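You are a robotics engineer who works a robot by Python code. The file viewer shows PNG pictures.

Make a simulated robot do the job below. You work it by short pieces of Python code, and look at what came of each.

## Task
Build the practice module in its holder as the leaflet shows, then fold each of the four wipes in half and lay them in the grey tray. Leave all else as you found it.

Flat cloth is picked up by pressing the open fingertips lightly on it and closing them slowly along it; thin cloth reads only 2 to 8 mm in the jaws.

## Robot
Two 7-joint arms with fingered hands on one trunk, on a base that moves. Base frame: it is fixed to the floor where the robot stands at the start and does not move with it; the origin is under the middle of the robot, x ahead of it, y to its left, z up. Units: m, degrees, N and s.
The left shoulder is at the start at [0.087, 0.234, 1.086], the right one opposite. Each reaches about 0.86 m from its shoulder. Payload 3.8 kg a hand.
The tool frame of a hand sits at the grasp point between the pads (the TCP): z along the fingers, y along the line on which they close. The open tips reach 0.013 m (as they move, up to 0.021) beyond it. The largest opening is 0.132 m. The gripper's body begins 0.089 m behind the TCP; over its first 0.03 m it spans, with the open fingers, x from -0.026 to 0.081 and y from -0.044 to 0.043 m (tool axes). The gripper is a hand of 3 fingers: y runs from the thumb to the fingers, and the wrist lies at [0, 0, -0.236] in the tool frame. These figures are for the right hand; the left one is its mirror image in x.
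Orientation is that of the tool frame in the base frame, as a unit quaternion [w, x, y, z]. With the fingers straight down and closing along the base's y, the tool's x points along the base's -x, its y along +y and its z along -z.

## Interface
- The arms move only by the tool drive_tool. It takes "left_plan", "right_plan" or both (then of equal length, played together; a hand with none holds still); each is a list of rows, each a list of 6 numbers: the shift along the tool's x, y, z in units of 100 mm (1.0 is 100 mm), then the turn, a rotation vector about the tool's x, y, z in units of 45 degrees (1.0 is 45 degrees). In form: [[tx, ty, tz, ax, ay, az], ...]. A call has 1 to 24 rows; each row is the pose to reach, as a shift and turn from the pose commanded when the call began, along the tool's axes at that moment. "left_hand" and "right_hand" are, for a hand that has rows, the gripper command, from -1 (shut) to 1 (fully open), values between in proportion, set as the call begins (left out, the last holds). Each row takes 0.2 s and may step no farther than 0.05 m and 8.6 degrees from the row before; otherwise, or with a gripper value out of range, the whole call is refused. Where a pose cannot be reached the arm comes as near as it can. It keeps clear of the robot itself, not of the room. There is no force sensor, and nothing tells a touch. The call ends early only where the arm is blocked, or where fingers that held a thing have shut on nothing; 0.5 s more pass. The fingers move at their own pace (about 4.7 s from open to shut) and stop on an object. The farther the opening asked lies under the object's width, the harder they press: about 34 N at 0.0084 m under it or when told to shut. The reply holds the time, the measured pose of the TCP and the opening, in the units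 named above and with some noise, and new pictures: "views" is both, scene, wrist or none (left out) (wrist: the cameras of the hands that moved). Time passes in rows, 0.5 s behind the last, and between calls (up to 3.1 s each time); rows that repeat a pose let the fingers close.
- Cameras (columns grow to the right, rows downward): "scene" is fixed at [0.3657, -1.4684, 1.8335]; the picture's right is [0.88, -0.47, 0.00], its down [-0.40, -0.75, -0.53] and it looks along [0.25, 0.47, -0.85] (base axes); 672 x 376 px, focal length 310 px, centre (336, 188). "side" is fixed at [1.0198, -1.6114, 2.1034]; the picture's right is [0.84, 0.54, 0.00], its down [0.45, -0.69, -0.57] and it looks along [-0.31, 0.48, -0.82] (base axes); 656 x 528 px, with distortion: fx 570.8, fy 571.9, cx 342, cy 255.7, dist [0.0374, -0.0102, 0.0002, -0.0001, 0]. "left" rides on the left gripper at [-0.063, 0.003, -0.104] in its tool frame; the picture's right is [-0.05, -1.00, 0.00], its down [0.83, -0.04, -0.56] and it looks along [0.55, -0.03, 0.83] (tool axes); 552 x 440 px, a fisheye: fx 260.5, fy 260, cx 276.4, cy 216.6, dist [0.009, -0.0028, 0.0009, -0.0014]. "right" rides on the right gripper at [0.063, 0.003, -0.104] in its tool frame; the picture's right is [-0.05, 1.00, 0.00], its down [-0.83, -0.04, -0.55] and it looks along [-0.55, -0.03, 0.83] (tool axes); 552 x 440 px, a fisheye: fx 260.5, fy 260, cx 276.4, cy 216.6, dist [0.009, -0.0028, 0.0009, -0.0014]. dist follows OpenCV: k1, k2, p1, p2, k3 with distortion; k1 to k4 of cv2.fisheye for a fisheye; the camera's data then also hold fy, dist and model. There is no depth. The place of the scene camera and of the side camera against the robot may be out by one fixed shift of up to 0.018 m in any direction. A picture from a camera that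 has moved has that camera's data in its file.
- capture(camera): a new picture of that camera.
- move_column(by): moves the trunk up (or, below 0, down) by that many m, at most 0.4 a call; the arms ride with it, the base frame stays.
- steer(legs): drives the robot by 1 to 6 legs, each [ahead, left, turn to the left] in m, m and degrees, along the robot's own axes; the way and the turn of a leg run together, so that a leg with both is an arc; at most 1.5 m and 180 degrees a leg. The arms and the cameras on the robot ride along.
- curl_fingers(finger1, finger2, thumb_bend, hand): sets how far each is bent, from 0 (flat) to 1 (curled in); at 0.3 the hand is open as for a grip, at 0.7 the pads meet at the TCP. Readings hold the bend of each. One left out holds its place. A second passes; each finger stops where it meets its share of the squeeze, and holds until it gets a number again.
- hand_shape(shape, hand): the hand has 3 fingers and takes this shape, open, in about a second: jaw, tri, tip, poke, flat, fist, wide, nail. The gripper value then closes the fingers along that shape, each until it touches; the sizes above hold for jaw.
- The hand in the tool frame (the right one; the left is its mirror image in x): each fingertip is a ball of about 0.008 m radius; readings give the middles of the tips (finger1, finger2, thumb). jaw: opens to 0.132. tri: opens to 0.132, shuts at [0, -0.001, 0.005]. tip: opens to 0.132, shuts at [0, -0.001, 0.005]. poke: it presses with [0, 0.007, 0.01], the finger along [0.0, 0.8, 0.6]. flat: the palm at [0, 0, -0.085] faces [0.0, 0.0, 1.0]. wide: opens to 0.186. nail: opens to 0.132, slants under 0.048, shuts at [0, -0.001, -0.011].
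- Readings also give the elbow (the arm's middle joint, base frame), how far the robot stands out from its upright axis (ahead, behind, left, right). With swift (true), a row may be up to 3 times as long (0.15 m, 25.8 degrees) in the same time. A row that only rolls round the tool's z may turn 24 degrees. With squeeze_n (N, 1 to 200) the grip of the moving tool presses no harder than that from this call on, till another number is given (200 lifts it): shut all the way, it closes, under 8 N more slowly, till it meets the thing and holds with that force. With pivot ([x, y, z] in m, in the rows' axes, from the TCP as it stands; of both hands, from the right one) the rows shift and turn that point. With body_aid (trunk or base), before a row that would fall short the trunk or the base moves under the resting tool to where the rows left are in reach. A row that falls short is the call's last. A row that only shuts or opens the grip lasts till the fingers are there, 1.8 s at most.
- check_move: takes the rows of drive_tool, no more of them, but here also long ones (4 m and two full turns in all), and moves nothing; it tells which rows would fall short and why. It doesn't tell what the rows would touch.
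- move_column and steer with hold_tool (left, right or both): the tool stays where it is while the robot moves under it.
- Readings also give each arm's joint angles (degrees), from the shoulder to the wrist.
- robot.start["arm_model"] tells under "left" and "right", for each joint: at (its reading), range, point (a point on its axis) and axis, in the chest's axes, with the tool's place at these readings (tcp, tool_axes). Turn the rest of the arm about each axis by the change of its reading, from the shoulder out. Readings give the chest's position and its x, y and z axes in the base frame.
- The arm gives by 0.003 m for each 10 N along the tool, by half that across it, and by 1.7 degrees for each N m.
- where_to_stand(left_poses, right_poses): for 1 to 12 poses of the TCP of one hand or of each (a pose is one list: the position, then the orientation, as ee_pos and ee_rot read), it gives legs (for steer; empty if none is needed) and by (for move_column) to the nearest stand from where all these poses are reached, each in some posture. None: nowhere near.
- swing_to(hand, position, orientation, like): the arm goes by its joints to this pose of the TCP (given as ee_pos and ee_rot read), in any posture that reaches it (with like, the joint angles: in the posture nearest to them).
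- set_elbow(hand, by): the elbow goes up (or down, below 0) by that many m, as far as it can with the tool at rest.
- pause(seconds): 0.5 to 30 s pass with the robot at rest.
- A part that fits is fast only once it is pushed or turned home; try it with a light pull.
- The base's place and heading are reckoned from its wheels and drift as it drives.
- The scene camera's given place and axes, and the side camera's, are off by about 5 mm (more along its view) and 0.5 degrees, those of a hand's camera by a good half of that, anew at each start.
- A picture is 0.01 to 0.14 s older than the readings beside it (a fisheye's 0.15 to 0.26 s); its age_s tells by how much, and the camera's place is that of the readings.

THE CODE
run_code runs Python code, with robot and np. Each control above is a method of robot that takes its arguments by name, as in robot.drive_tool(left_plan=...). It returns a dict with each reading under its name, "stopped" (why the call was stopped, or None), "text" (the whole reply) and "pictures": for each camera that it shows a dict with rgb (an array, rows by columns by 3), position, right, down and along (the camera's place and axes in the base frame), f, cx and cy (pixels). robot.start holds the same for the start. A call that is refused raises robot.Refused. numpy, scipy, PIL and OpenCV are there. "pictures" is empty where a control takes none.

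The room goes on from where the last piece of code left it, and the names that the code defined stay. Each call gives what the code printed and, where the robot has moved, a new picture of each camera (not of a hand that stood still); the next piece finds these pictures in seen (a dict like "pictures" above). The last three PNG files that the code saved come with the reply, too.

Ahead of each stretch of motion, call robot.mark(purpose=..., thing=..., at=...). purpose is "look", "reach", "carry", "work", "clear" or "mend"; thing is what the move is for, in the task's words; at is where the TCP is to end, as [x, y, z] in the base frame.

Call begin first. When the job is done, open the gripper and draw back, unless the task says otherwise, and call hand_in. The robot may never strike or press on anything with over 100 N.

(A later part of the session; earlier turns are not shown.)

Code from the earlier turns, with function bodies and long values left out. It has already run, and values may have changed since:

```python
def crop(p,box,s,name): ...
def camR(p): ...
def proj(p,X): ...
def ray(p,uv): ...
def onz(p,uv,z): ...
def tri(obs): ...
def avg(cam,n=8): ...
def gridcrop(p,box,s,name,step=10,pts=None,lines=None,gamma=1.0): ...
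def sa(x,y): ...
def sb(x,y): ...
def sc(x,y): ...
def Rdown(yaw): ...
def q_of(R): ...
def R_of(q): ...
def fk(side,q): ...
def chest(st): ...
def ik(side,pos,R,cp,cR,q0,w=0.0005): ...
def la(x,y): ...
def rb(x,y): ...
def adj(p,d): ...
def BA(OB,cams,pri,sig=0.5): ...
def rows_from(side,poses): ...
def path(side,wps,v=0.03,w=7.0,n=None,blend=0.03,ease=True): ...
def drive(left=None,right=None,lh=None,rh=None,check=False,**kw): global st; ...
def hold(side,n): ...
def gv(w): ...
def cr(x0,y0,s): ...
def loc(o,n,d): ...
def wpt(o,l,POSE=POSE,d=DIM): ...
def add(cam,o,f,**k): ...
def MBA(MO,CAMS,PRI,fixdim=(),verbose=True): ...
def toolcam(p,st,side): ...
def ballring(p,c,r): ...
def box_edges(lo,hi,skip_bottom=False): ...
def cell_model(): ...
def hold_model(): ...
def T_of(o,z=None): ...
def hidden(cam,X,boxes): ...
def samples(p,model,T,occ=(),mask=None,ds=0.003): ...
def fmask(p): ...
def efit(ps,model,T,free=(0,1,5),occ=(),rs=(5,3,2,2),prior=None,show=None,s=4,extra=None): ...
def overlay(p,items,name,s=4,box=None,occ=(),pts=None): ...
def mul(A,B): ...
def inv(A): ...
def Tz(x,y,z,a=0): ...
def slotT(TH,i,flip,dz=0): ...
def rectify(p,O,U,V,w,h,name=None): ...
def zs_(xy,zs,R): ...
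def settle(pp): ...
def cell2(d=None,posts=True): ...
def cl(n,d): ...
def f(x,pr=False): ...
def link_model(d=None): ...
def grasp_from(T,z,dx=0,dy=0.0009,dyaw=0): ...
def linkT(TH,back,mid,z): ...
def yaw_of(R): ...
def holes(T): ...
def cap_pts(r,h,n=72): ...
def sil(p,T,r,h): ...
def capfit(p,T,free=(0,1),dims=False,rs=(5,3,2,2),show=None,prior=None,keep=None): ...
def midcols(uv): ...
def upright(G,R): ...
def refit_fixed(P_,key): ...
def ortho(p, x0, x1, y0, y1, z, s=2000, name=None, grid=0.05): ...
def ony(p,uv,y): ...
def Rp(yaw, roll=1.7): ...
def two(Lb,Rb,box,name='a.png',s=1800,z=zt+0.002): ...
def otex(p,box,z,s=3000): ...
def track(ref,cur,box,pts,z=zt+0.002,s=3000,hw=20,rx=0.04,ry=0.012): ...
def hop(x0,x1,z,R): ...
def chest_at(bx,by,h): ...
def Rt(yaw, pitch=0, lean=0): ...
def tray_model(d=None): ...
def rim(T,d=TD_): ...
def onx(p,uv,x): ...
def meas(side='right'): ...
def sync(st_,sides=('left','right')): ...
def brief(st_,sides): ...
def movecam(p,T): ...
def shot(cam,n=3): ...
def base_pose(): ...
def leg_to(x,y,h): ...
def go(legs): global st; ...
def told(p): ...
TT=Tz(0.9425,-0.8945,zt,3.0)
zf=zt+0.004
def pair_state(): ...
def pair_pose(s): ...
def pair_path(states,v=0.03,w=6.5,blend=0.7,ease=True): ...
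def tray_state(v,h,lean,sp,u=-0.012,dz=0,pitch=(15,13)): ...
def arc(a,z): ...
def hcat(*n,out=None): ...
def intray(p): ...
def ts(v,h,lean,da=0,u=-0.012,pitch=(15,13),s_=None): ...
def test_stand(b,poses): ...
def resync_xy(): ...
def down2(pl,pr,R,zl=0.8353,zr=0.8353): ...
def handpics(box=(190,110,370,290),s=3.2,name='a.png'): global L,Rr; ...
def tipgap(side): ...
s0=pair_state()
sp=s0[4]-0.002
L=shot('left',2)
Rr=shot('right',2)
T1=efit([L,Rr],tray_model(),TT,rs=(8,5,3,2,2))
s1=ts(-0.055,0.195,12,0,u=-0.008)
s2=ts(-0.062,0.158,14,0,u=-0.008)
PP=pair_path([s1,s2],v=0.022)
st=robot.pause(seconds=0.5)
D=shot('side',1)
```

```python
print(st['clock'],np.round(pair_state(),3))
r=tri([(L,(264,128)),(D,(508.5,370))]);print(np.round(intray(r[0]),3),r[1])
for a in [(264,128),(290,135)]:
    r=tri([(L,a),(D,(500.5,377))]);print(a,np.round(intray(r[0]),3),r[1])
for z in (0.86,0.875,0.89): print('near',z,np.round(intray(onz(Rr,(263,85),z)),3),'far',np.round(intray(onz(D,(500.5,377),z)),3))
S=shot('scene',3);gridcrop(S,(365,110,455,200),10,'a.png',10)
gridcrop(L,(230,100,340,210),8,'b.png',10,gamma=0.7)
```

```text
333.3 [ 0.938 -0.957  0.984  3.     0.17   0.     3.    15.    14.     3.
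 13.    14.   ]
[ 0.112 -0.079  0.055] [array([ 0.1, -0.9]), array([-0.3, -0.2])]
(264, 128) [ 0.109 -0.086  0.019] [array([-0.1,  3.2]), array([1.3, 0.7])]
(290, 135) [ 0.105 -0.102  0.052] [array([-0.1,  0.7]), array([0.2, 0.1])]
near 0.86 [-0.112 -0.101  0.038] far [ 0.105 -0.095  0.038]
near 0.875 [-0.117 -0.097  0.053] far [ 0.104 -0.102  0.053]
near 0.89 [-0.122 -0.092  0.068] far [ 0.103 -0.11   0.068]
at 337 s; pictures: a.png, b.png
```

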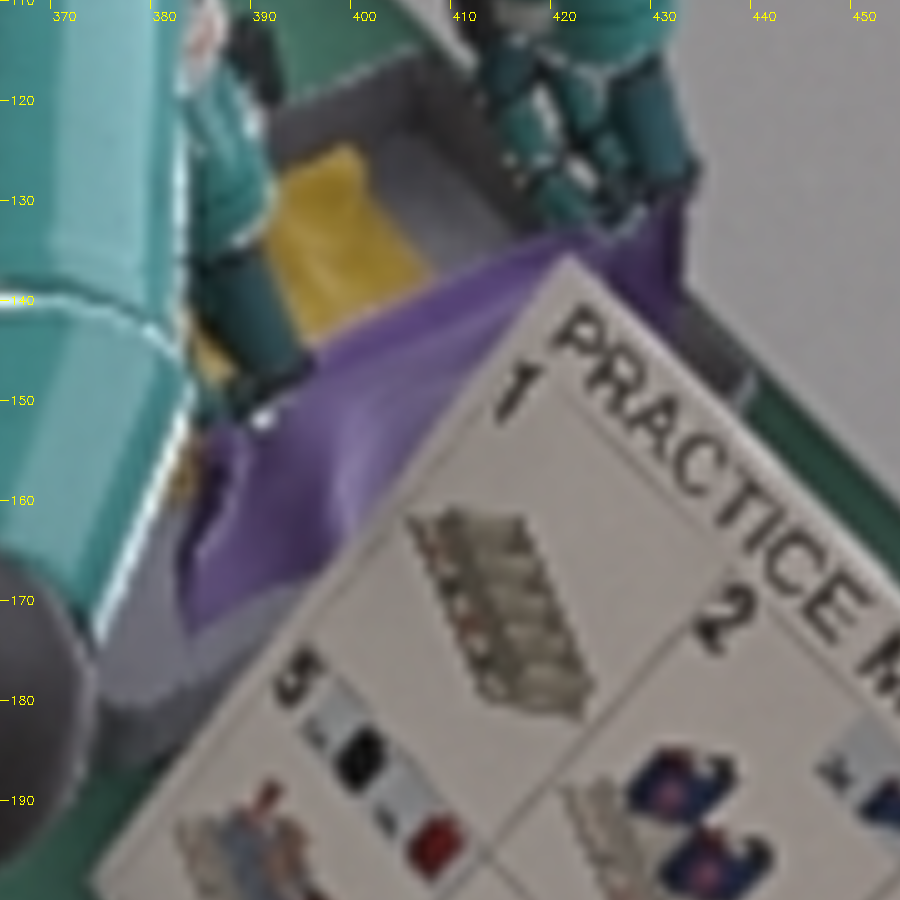

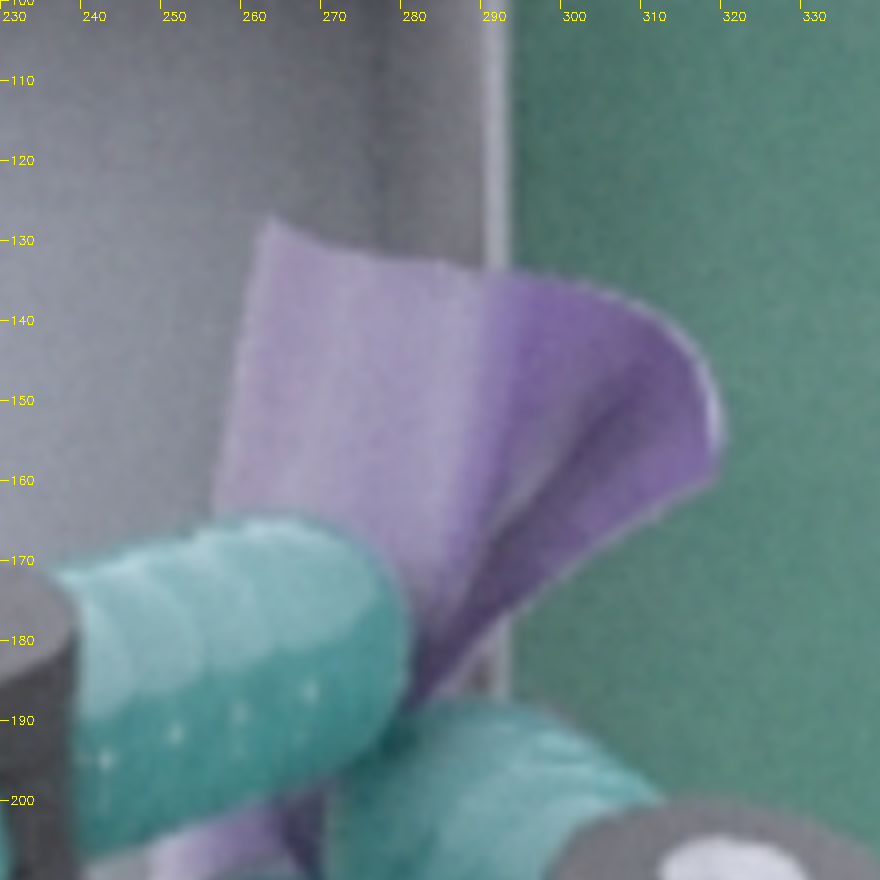

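```python
U=-0.006
states=[ts(-0.049,0.148,14,u=U),ts(-0.045,0.122,15,u=U),ts(-0.026,0.097,16,u=U),ts(0.004,0.060,17,u=U),ts(0.028,0.028,15,u=U)]
PP=pair_path(states,v=0.016);drive(**PP,check=True)
robot.mark(purpose='carry',thing='folded purple wipe, laid down in the grey tray',at=told(PP['right'][-1][0]))
drive(**PP)
st=robot.pause(seconds=0.5)
handpics((130,60,430,300),2.0)
D=shot('side',1);gridcrop(D,(390,250,570,410),5.5,'b.png',20)
```

```text
every row is in reach
left fingertips at the last pose, as now bent (base frame): [[1.036, -0.855, 0.849], [1.013, -0.858, 0.844], [1.024, -0.868, 0.851]]
right fingertips at the last pose, as now bent (base frame): [[0.842, -0.874, 0.848], [0.865, -0.873, 0.853], [0.853, -0.884, 0.855]]
left [ 1.0194 -0.8627  0.8537] err [-0.5 -0.3 -0.6] [ 0.4  0.  -0.3] w 0.0 q [109, 52, -78, 56, -84, 66, -50] t 343.4 
right [ 0.8492 -0.8722  0.8533] err [-1.  -0.9 -1. ] [-0.1  0.1 -0.8] w 0.0017 q [127, -3, -87, 36, 84, -88, -36] t 343.4
at 344 s; pictures: scene, right, left, side, a.png, b.png
```

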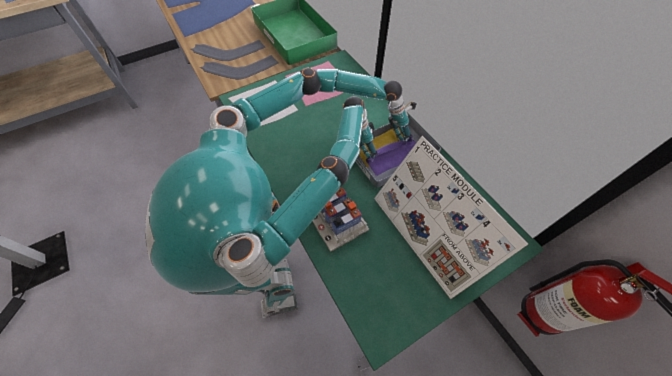

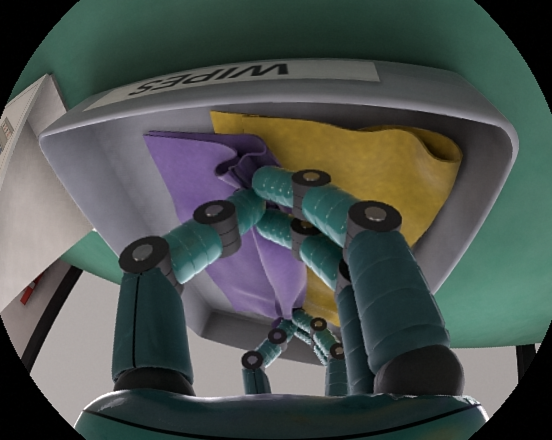

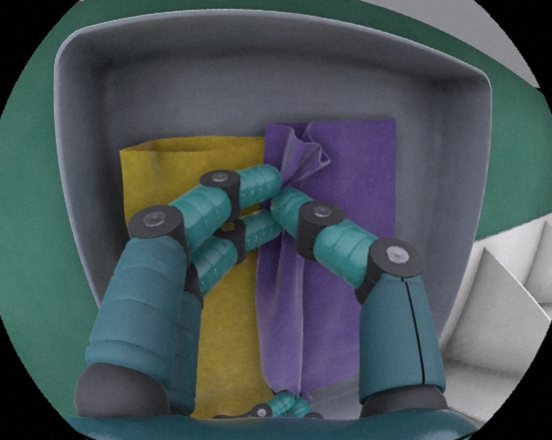

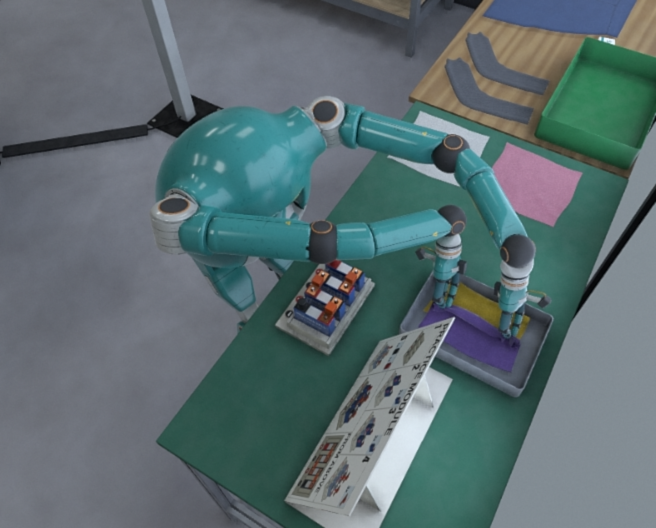

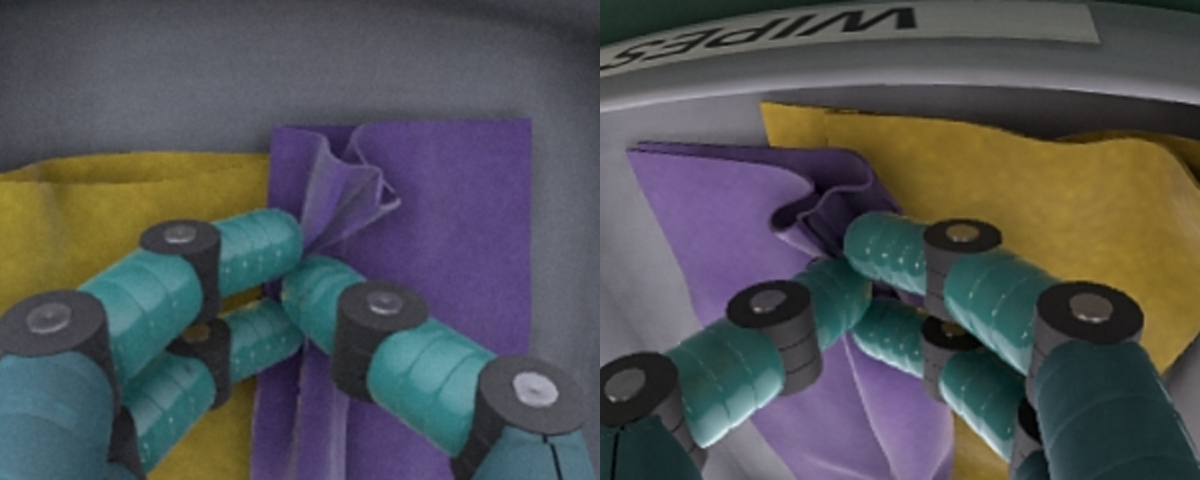

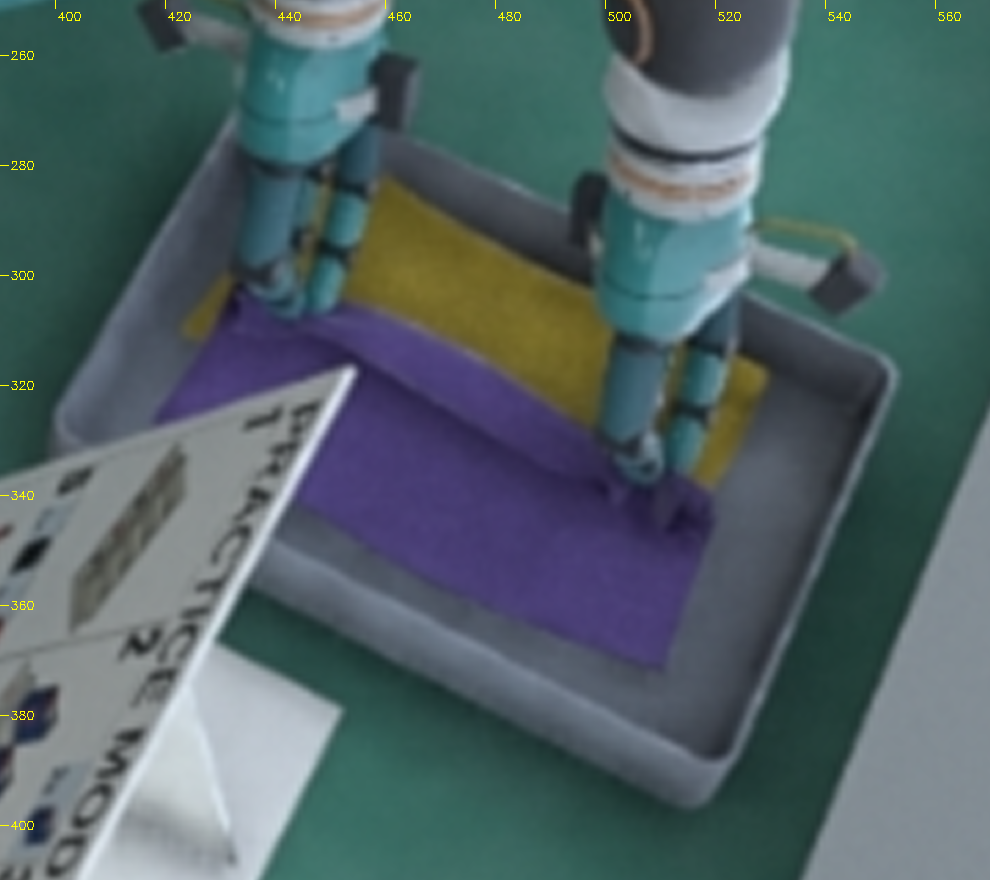

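```python
vb=[intray(onz(p,uv,zf+0.003))[1] for p,uv in [(L,(395,119)),(Rr,(145,133))]];print(np.round(vb,4))
vE=min(np.mean(vb)+0.115,0.060);print(vE)
PP=pair_path([ts((0.028+vE)/2+0.003,0.032,6,u=U),ts(vE,0.031,-6,u=U)],v=0.010)
drive(**PP)
st=robot.pause(seconds=0.5)
handpics((130,60,430,300),2.0)
```

```text
[-0.0593 -0.058 ]
0.056321345935474554
left [ 1.0184 -0.8341  0.8567] err [ 0.   0.  -0.6] [ 0.4  0.  -0. ] w 0.0 q [116, 44, -88, 50, -93, 78, -43] t 345.9 
right [ 0.8487 -0.8435  0.8566] err [-0.  -0.5 -0.7] [ 0.2 -0.1 -0.7] w 0.0017 q [123, 11, -81, 56, 89, -74, -32] t 345.9
at 346 s; pictures: scene, right, left, side, a.png
```

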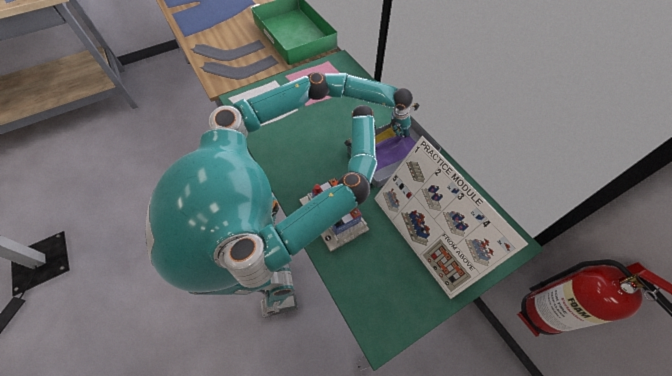

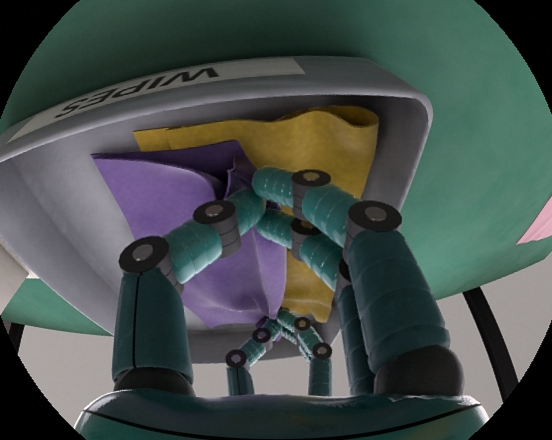

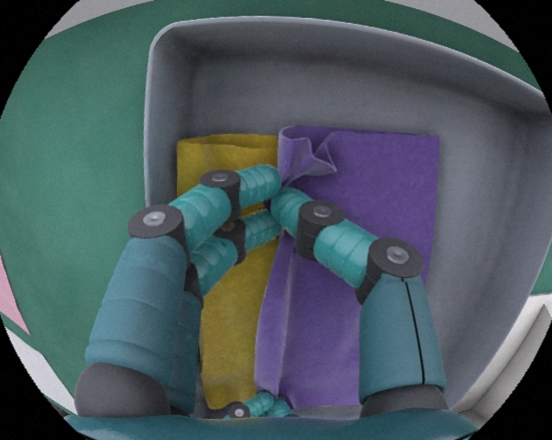

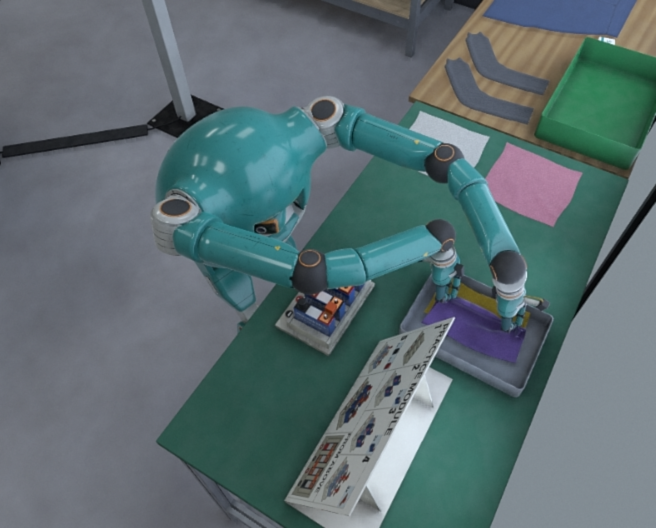

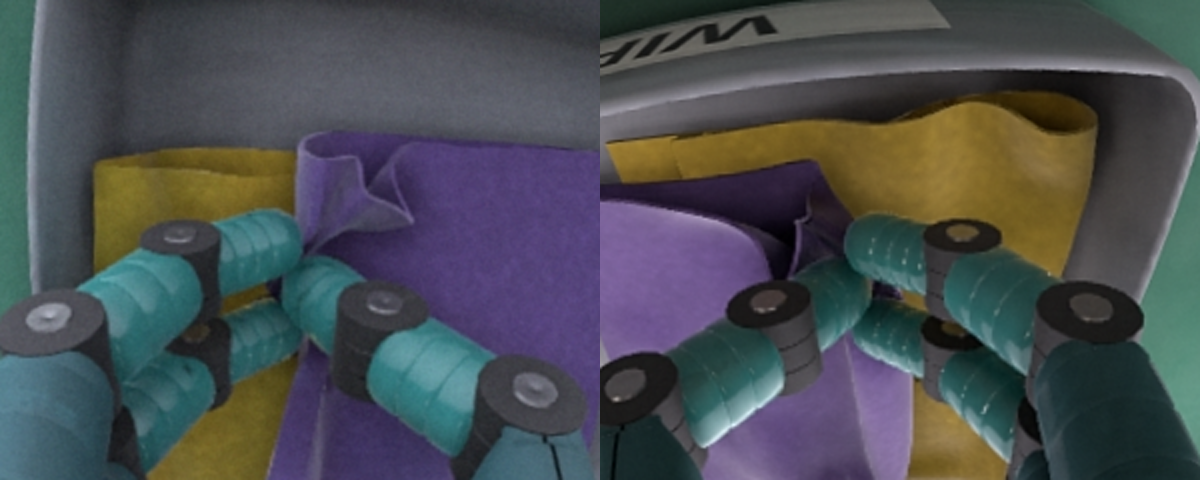

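```python
robot.mark(purpose='clear',thing='purple wipe in the tray',at=told(pair_pose(ts(0.09,0.16,0,u=U))[1][0]))
drive(left=hold('left',3),right=hold('right',3),lh=gv(0.022),rh=gv(0.022))
PP=pair_path([ts(vE+0.002,0.07,-6,u=U),ts(0.10,0.16,0,u=U)],v=0.025)
drive(**PP)
st=robot.pause(seconds=0.5)
L=shot('left',2);Rr=shot('right',2);D=shot('side',2)
two(L,Rr,(0.78,1.10,-1.0,-0.76),'a.png',s=2400,z=zf+0.006)
gridcrop(D,(390,250,570,410),5.5,'b.png',20)
```

```text
left [ 1.0185 -0.8342  0.8566] err [ 0.1 -0.1 -0.7] [ 0.4  0.  -0. ] w 0.0235 q [116, 44, -88, 50, -93, 78, -43] t 347.7 
right [ 0.8486 -0.8435  0.8566] err [-0.1 -0.5 -0.7] [ 0.1 -0.1 -0.7] w 0.0225 q [123, 11, -81, 56, 89, -74, -32] t 347.7 
left [ 1.0165 -0.7916  0.986 ] err [ 0.4 -1.1 -0.3] [ 0.2  0.2 -0.3] w 0.0235 q [124, 54, -82, 51, -88, 86, -52] t 349.8 
right [ 0.8463 -0.8011  0.985 ] err [-0.1 -1.7 -1.3] [-0.1 -0.1 -0.5] w 0.0225 q [141, -11, -74, 11, 92, -90, -51] t 349.8
at 350 s; pictures: scene, right, left, side, a.png, b.png
```

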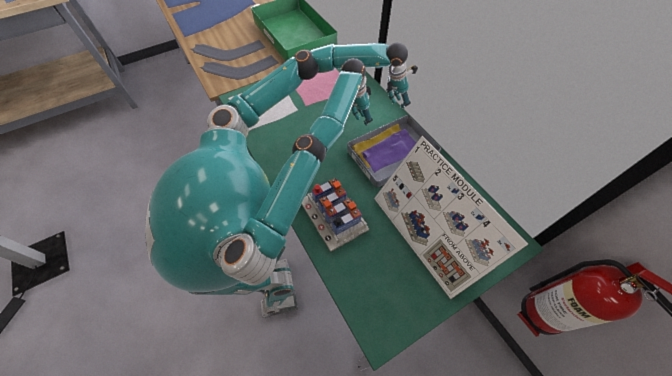

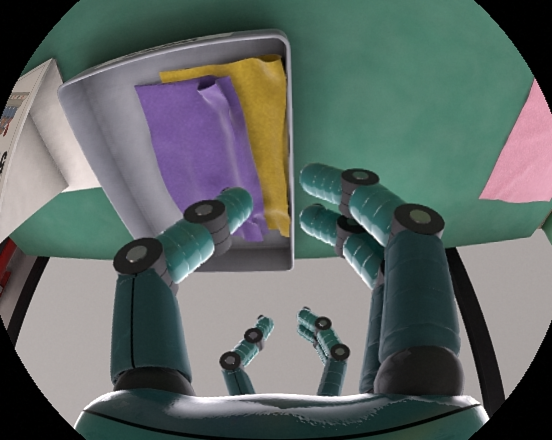

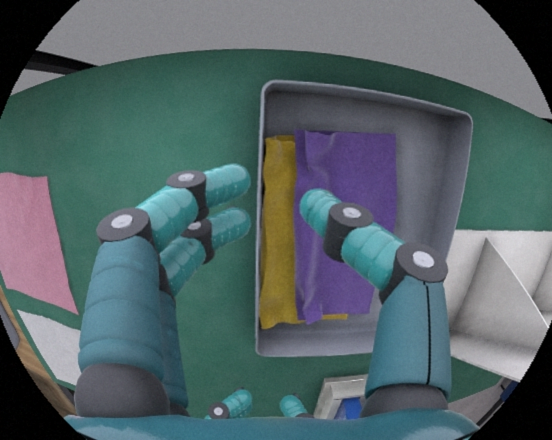

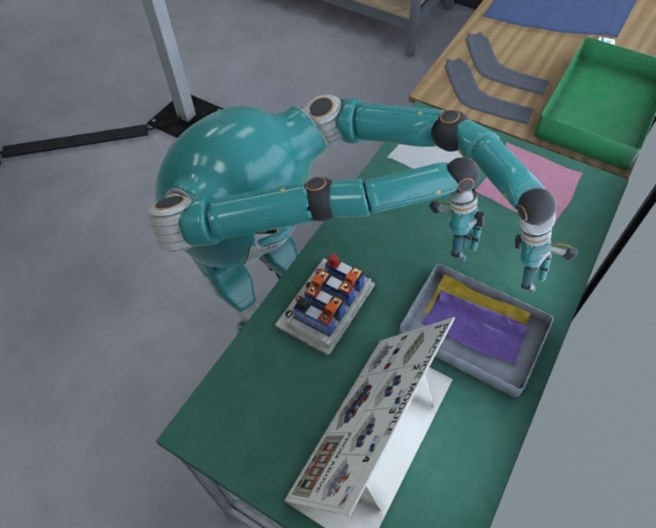

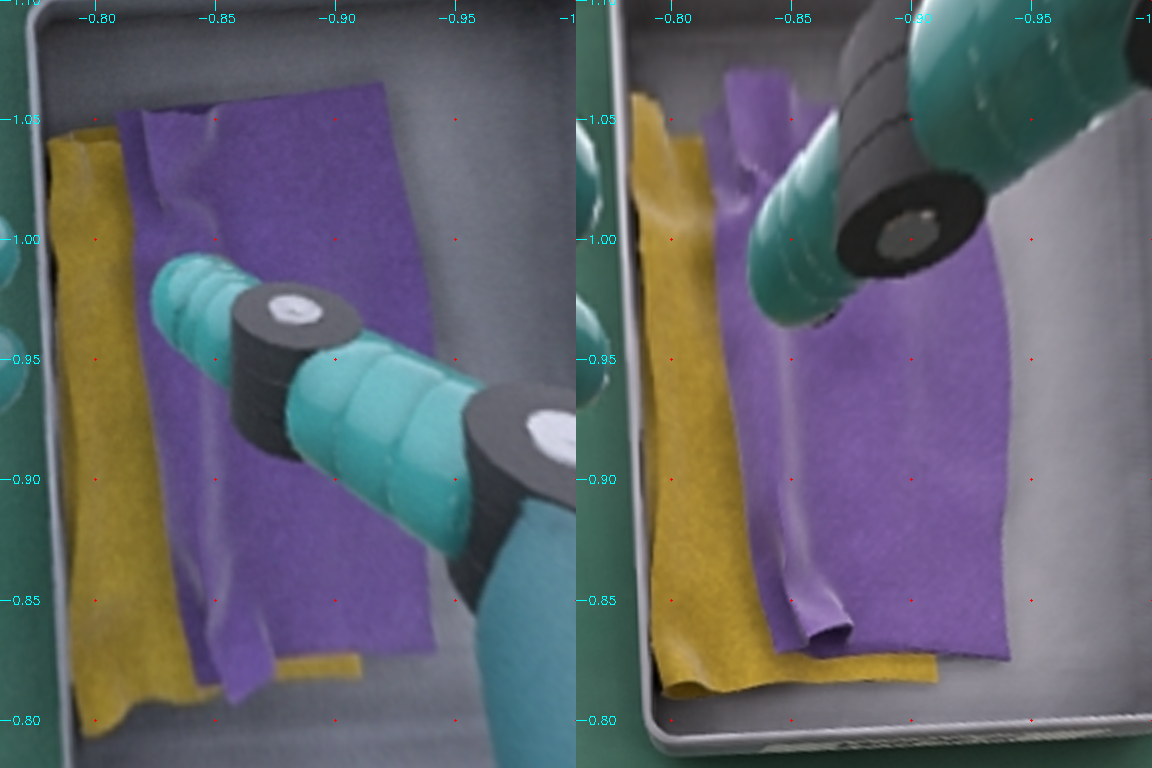

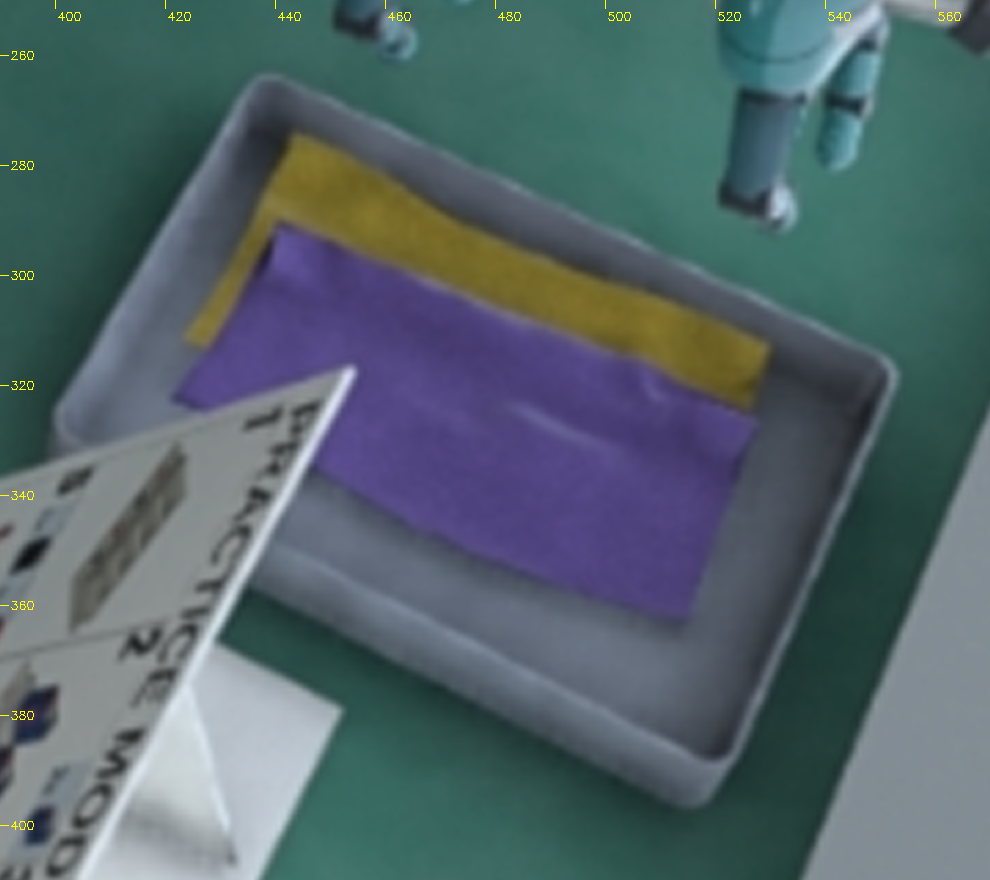

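```python
L=shot('left',6);Rr=shot('right',6);D=shot('side',8)
gridcrop(L,(245,105,415,215),6.5,'a.png',10,gamma=0.75)
gridcrop(Rr,(125,40,305,260),5,'b.png',10,gamma=0.8)
gridcrop(D,(470,295,550,375),12,'c.png',10,gamma=0.7)
```

```text
at 350 s; pictures: a.png, b.png, c.png
```

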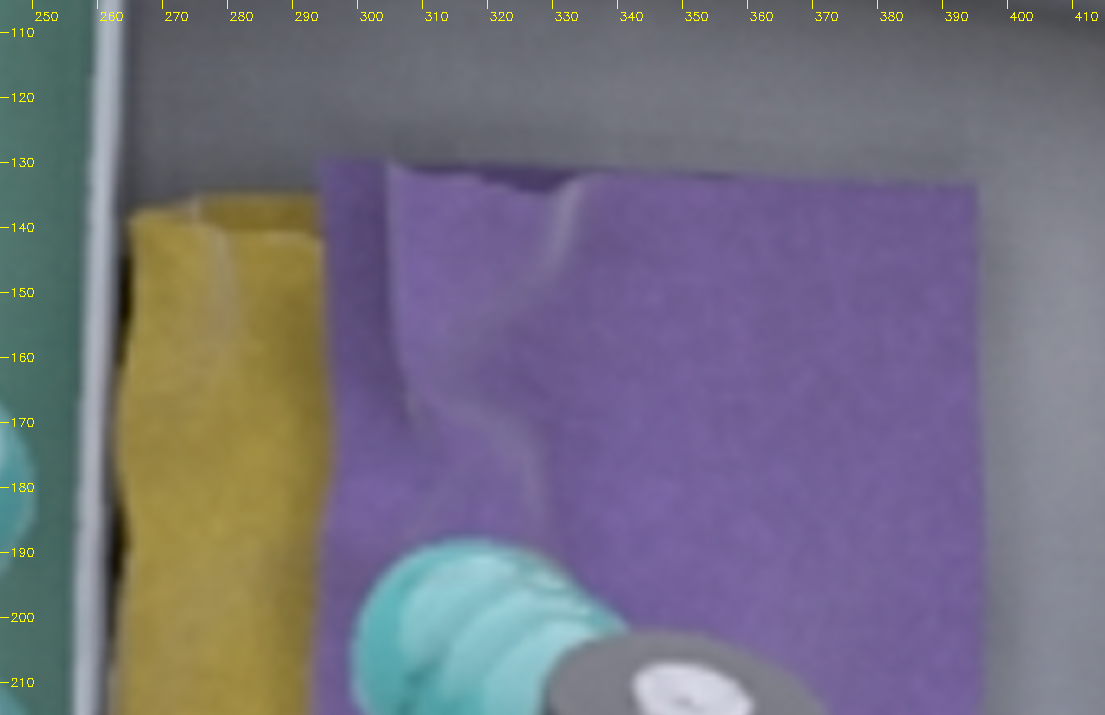

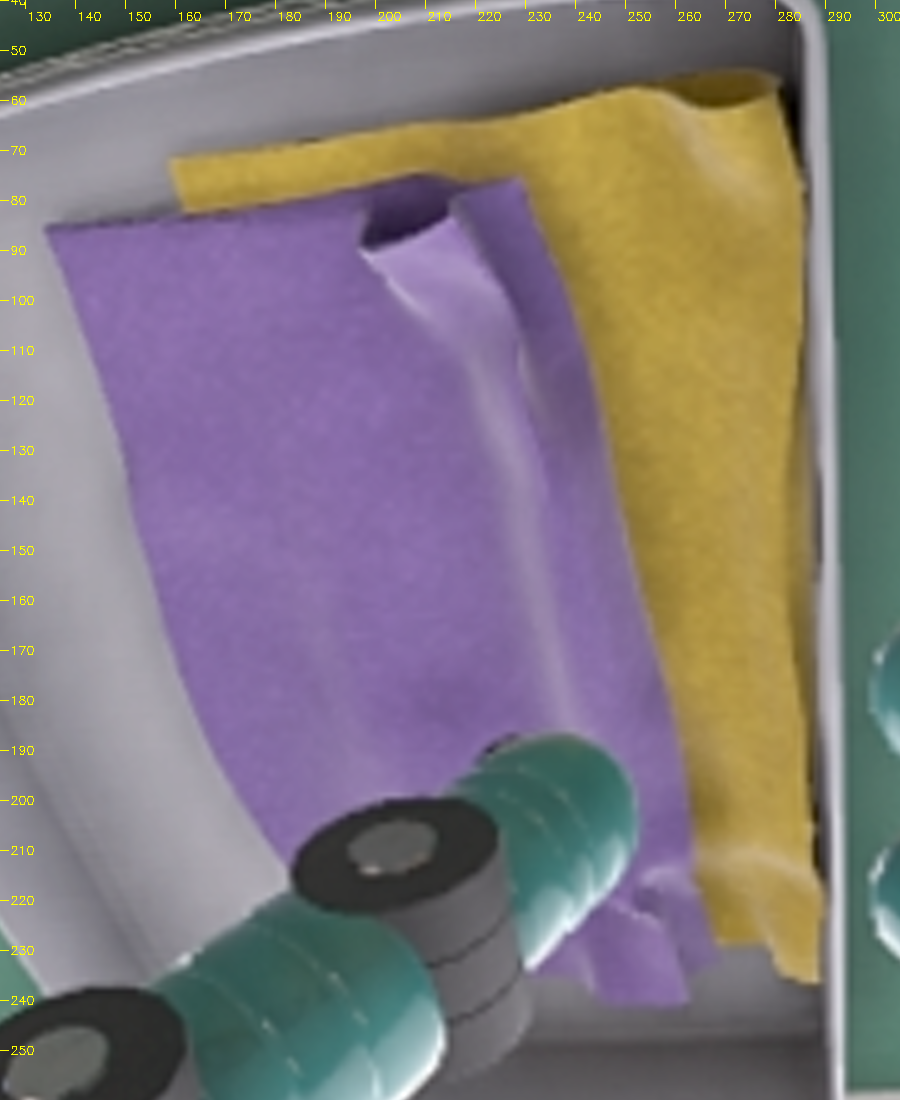

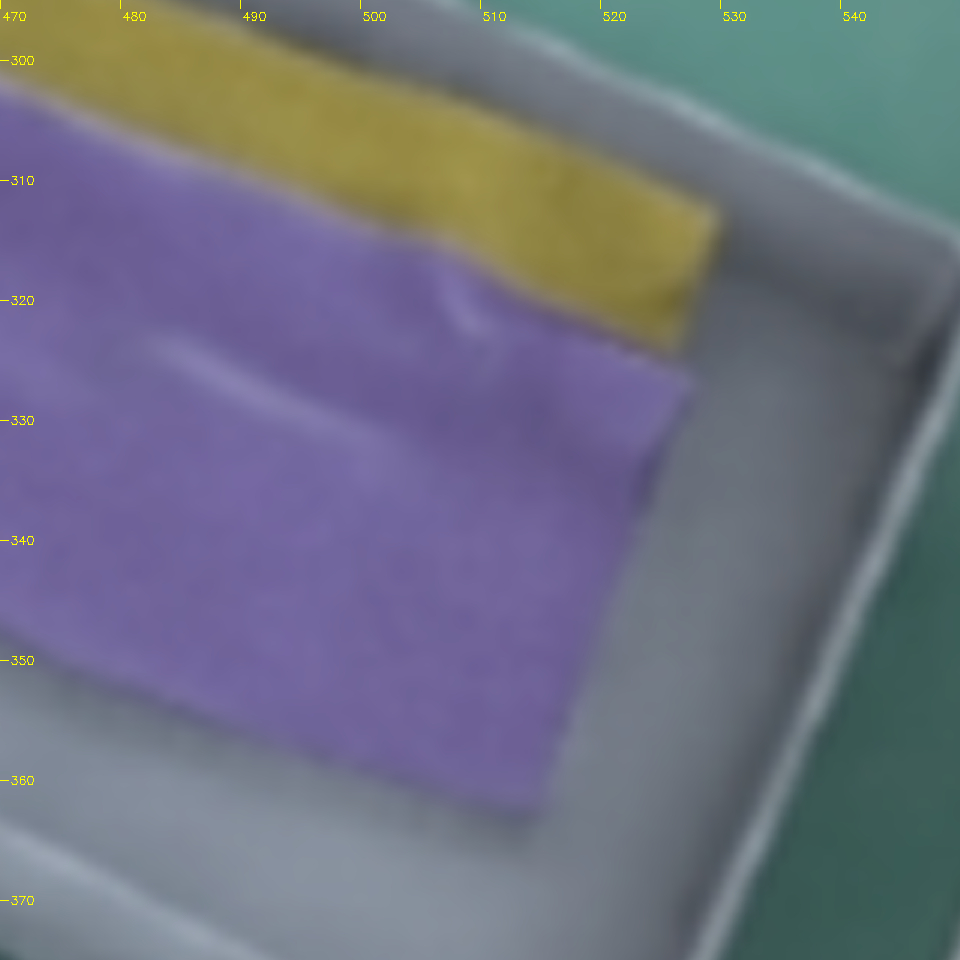

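```python
S=shot('scene',4)
gridcrop(S,(230,230,340,340),8,'a.png',10)
B=base_pose()
for uv in [(263,317),(298,310),(295,291),(261,296)]:
    p=onz(S,uv,0.04);print(uv,np.round(p,3),np.round(B[1].inv().apply(p-B[0]),3))
gridcrop(D,(360,20,656,260),3.4,'b.png',20,pts=[[0.45,-0.25,0.4],[0.45,-0.25,0.0],[0.45,-0.25,0.8]])
for uv in [(537,137),(628,168),(412,99)]: print(uv,np.round(onz(D,uv,0.82),3))
Pp=[('left',[0.960,-0.358,0.835],Rp(0.5,0.8)),('right',[0.773,-0.359,0.835],Rp(0.5,0.8))]
for b in [(0.24,-0.43,-11.2),(0.235,-0.45,-11.2),(0.23,-0.47,-11.2),(0.24,-0.47,-6),(0.24,-0.5,-6),(0.24,-0.53,0)]:
    test_stand(b,Pp)
```

```text
(263, 317) [ 0.156 -1.049  0.04 ] [-0.078 -0.148  0.04 ]
(298, 310) [ 0.338 -1.105  0.04 ] [ 0.112 -0.169  0.04 ]
(295, 291) [ 0.365 -1.004  0.04 ] [ 0.119 -0.065  0.04 ]
(261, 296) [ 0.186 -0.94   0.04 ] [-0.069 -0.036  0.04 ]
(537, 137) [ 0.815 -0.165  0.82 ]
(628, 168) [ 1.093 -0.141  0.82 ]
(412, 99) [ 0.398 -0.223  0.82 ]
(0.24, -0.43, -11.2) l e0.0 a0.0 q[115, 40, -90, 38, -76, 84, -57] | r e0.0 a0.0 q[124, 7, -84, 51, 99, -83, -32]
(0.235, -0.45, -11.2) l e0.0 a0.0 q[115, 42, -90, 37, -76, 84, -59] | r e0.0 a0.0 q[124, 1, -83, 42, 99, -84, -35]
(0.23, -0.47, -11.2) l e0.0 a0.0 q[114, 43, -90, 36, -76, 84, -61] | r e0.0 a0.0 q[125, -6, -82, 29, 99, -86, -40]
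(0.24, -0.47, -6) l e0.0 a0.0 q[115, 31, -88, 23, -78, 86, -67] | r e0.0 a0.0 q[123, 7, -84, 51, 99, -83, -28]
(0.24, -0.5, -6) l e0.0 a0.0 q[115, 37, -89, 30, -77, 85, -66] | r e0.0 a0.0 q[124, 0, -83, 39, 99, -85, -32]
(0.24, -0.53, 0) l e2.0 a2.7 q[116, 24, -91, 11, -75, 85, -78] | r e3.2 a4.3 q[125, -16, 0, 2, 17, -93, -48]
at 350 s; pictures: a.png, b.png
```

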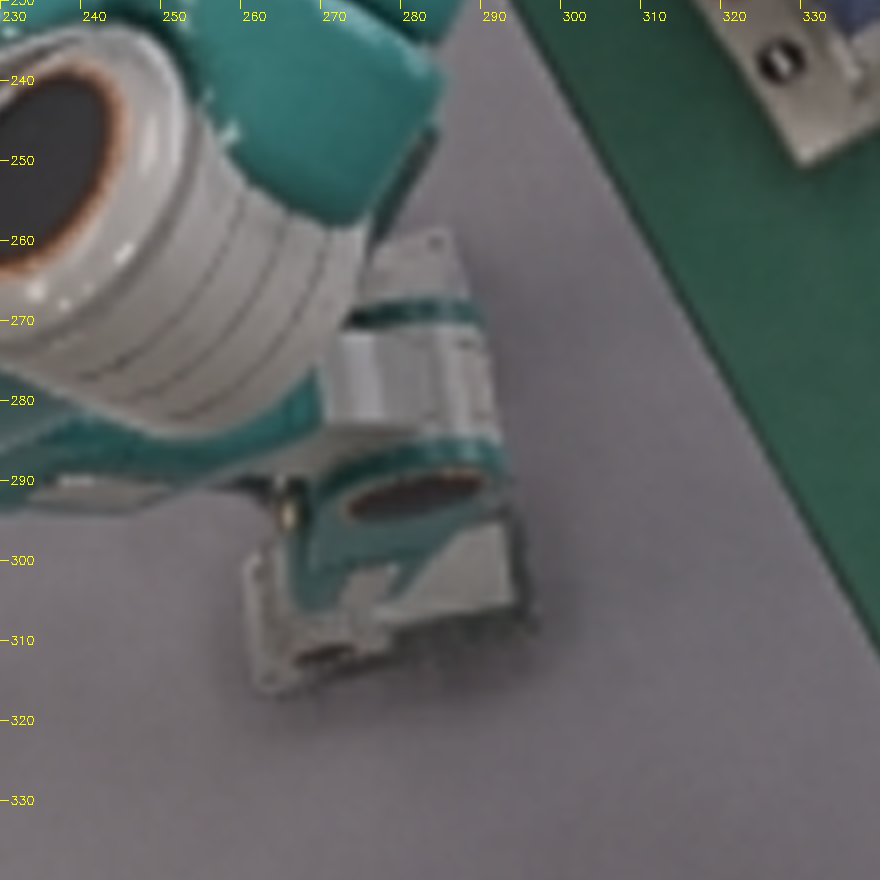

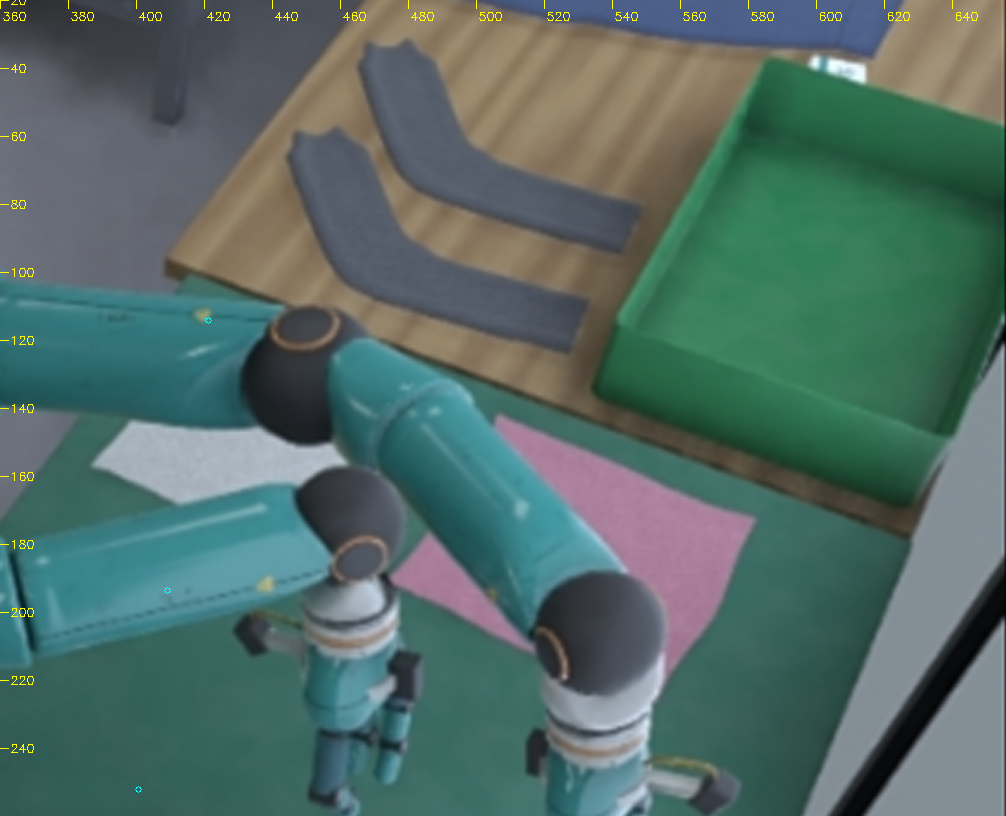

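```python
robot.mark(purpose='reach',thing='pink wipe',at=told([0.773,-0.357,0.835]))
go([leg_to(0.235,-0.452,-11.2)])
resync_xy()
Rh=Rp(0.5,0.8)
def hover2(pl,pr,R,z=0.905,w=0.042):
    n=max(len(path('left',[(np.r_[pl,z],R)],v=0.025)),len(path('right',[(np.r_[pr,z],R)],v=0.025)))
    return drive(left=path('left',[(np.r_[pl,z],R)],n=n),right=path('right',[(np.r_[pr,z],R)],n=n),lh=gv(w),rh=gv(w))
hover2([0.958,-0.356],[0.773,-0.357],Rh)
st=robot.pause(seconds=0.5);print(base_pose()[0],base_pose()[1].as_euler('ZYX',degrees=True));resync_xy()
L=shot('left',2);Rr=shot('right',2)
two(L,Rr,(0.70,1.03,-0.52,-0.19),'a.png',s=1800)
```

```text
base [ 0.2334 -0.4681  0.    ] -11.5 stopped stopped in leg 1: the robot was blocked (the scanner: something stands in the base's way); the commanded pose is now the measured one
left [ 0.9888 -0.3419  0.986 ] err [-1.4  6.9 -0.3] [0.1 0.1 0. ] w 0.0235 q [124, 54, -82, 51, -88, 86, -52] t 358.7 stopped in leg 1: the robot was blocked (the scanner: something stands in the base's way); the commanded pose is now the measured one
right [ 0.8189 -0.3505  0.9853] err [-1.5  5.4 -1. ] [-0.1 -0.2 -0.1] w 0.0225 q [141, -11, -74, 11, 92, -90, -51] t 358.7 stopped in leg 1: the robot was blocked (the scanner: something stands in the base's way); the commanded pose is now the measured one
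xy resync [-1.5  6.2  0. ]
left [ 0.9585 -0.3546  0.9043] err [ 0.5  1.4 -0.7] [0.3 0.1 0.1] w 0.0428 q [118, 46, -82, 38, -82, 93, -60] t 360.4 
right [ 0.7736 -0.3575  0.9041] err [ 0.6 -0.5 -0.9] [ 0.2 -0.2 -0.2] w 0.042 q [129, -4, -72, 31, 94, -93, -39] t 360.4 
[ 0.2334 -0.4681  0.    ] [-11.5   0.    0. ]
xy resync [0.5 0.4 0. ]
at 361 s; pictures: scene, right, left, side, a.png
```

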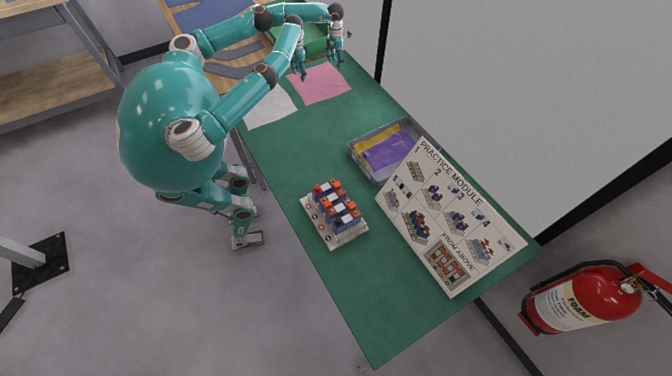

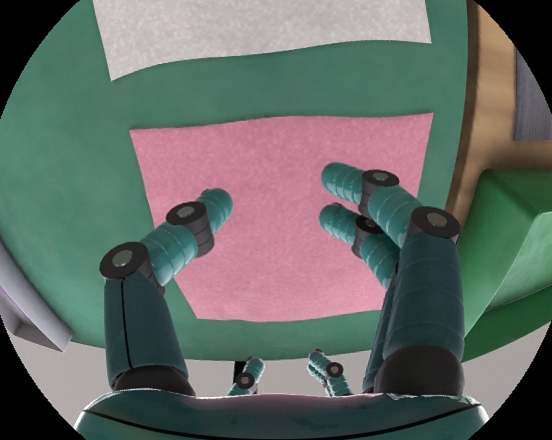

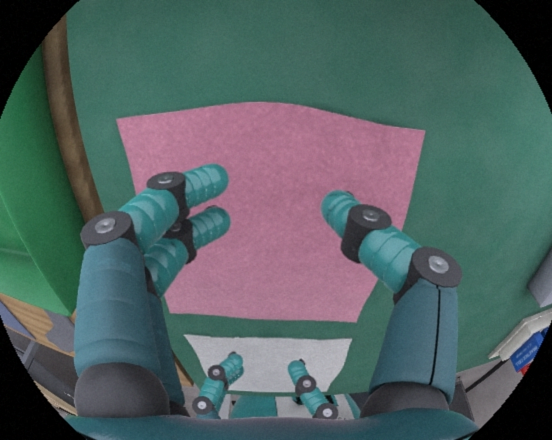

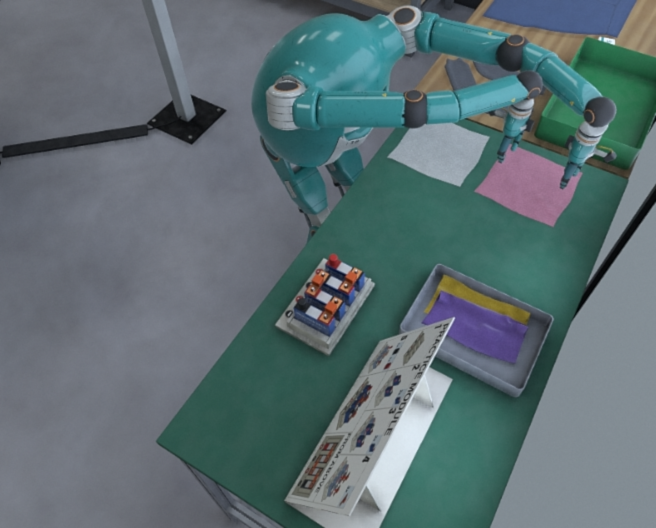

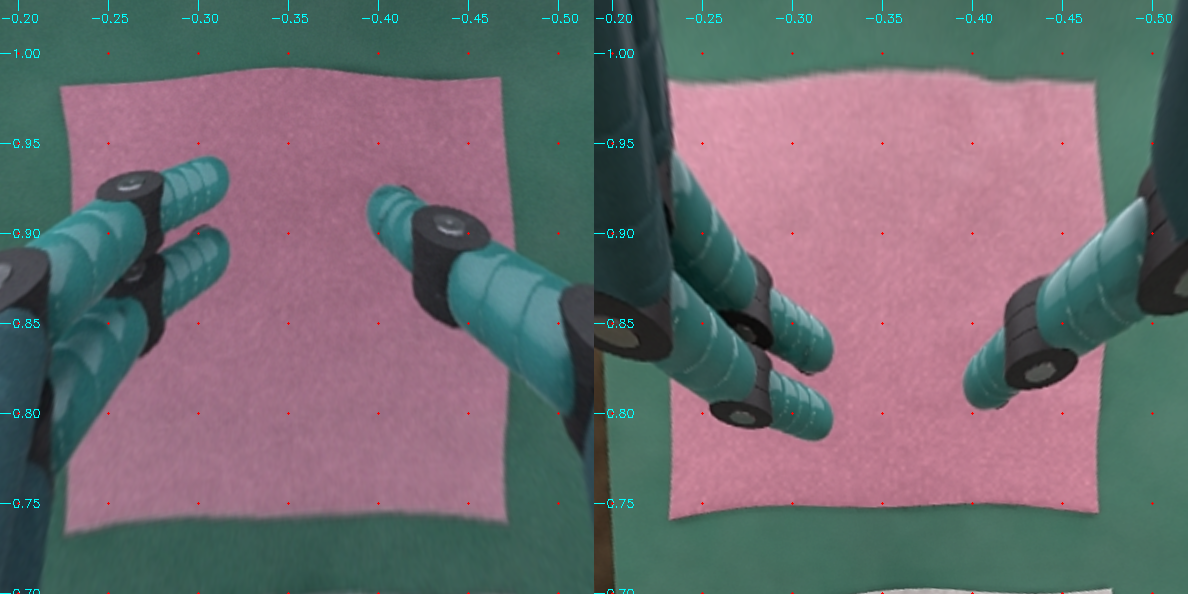

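```python
pl=np.array([0.962,-0.344]);pr=np.array([0.778,-0.348]);Rh=Rp(1.0,0.8)
_=down2(pl,pr,Rh,0.8355,0.836)
```

```text
left [ 0.9617 -0.3431  0.8364] err [-0.3  0.9  0.9] [ 0.3 -0.1  0. ] w 0.043 q [111, 45, -82, 39, -83, 86, -60] t 362.7 
right [ 0.7776 -0.3487  0.8369] err [-0.4 -0.7  0.9] [ 0.1 -0.2 -0.2] w 0.0422 q [124, -11, -73, 21, 90, -88, -44] t 362.7
at 363 s; pictures: scene, right, left, side
```

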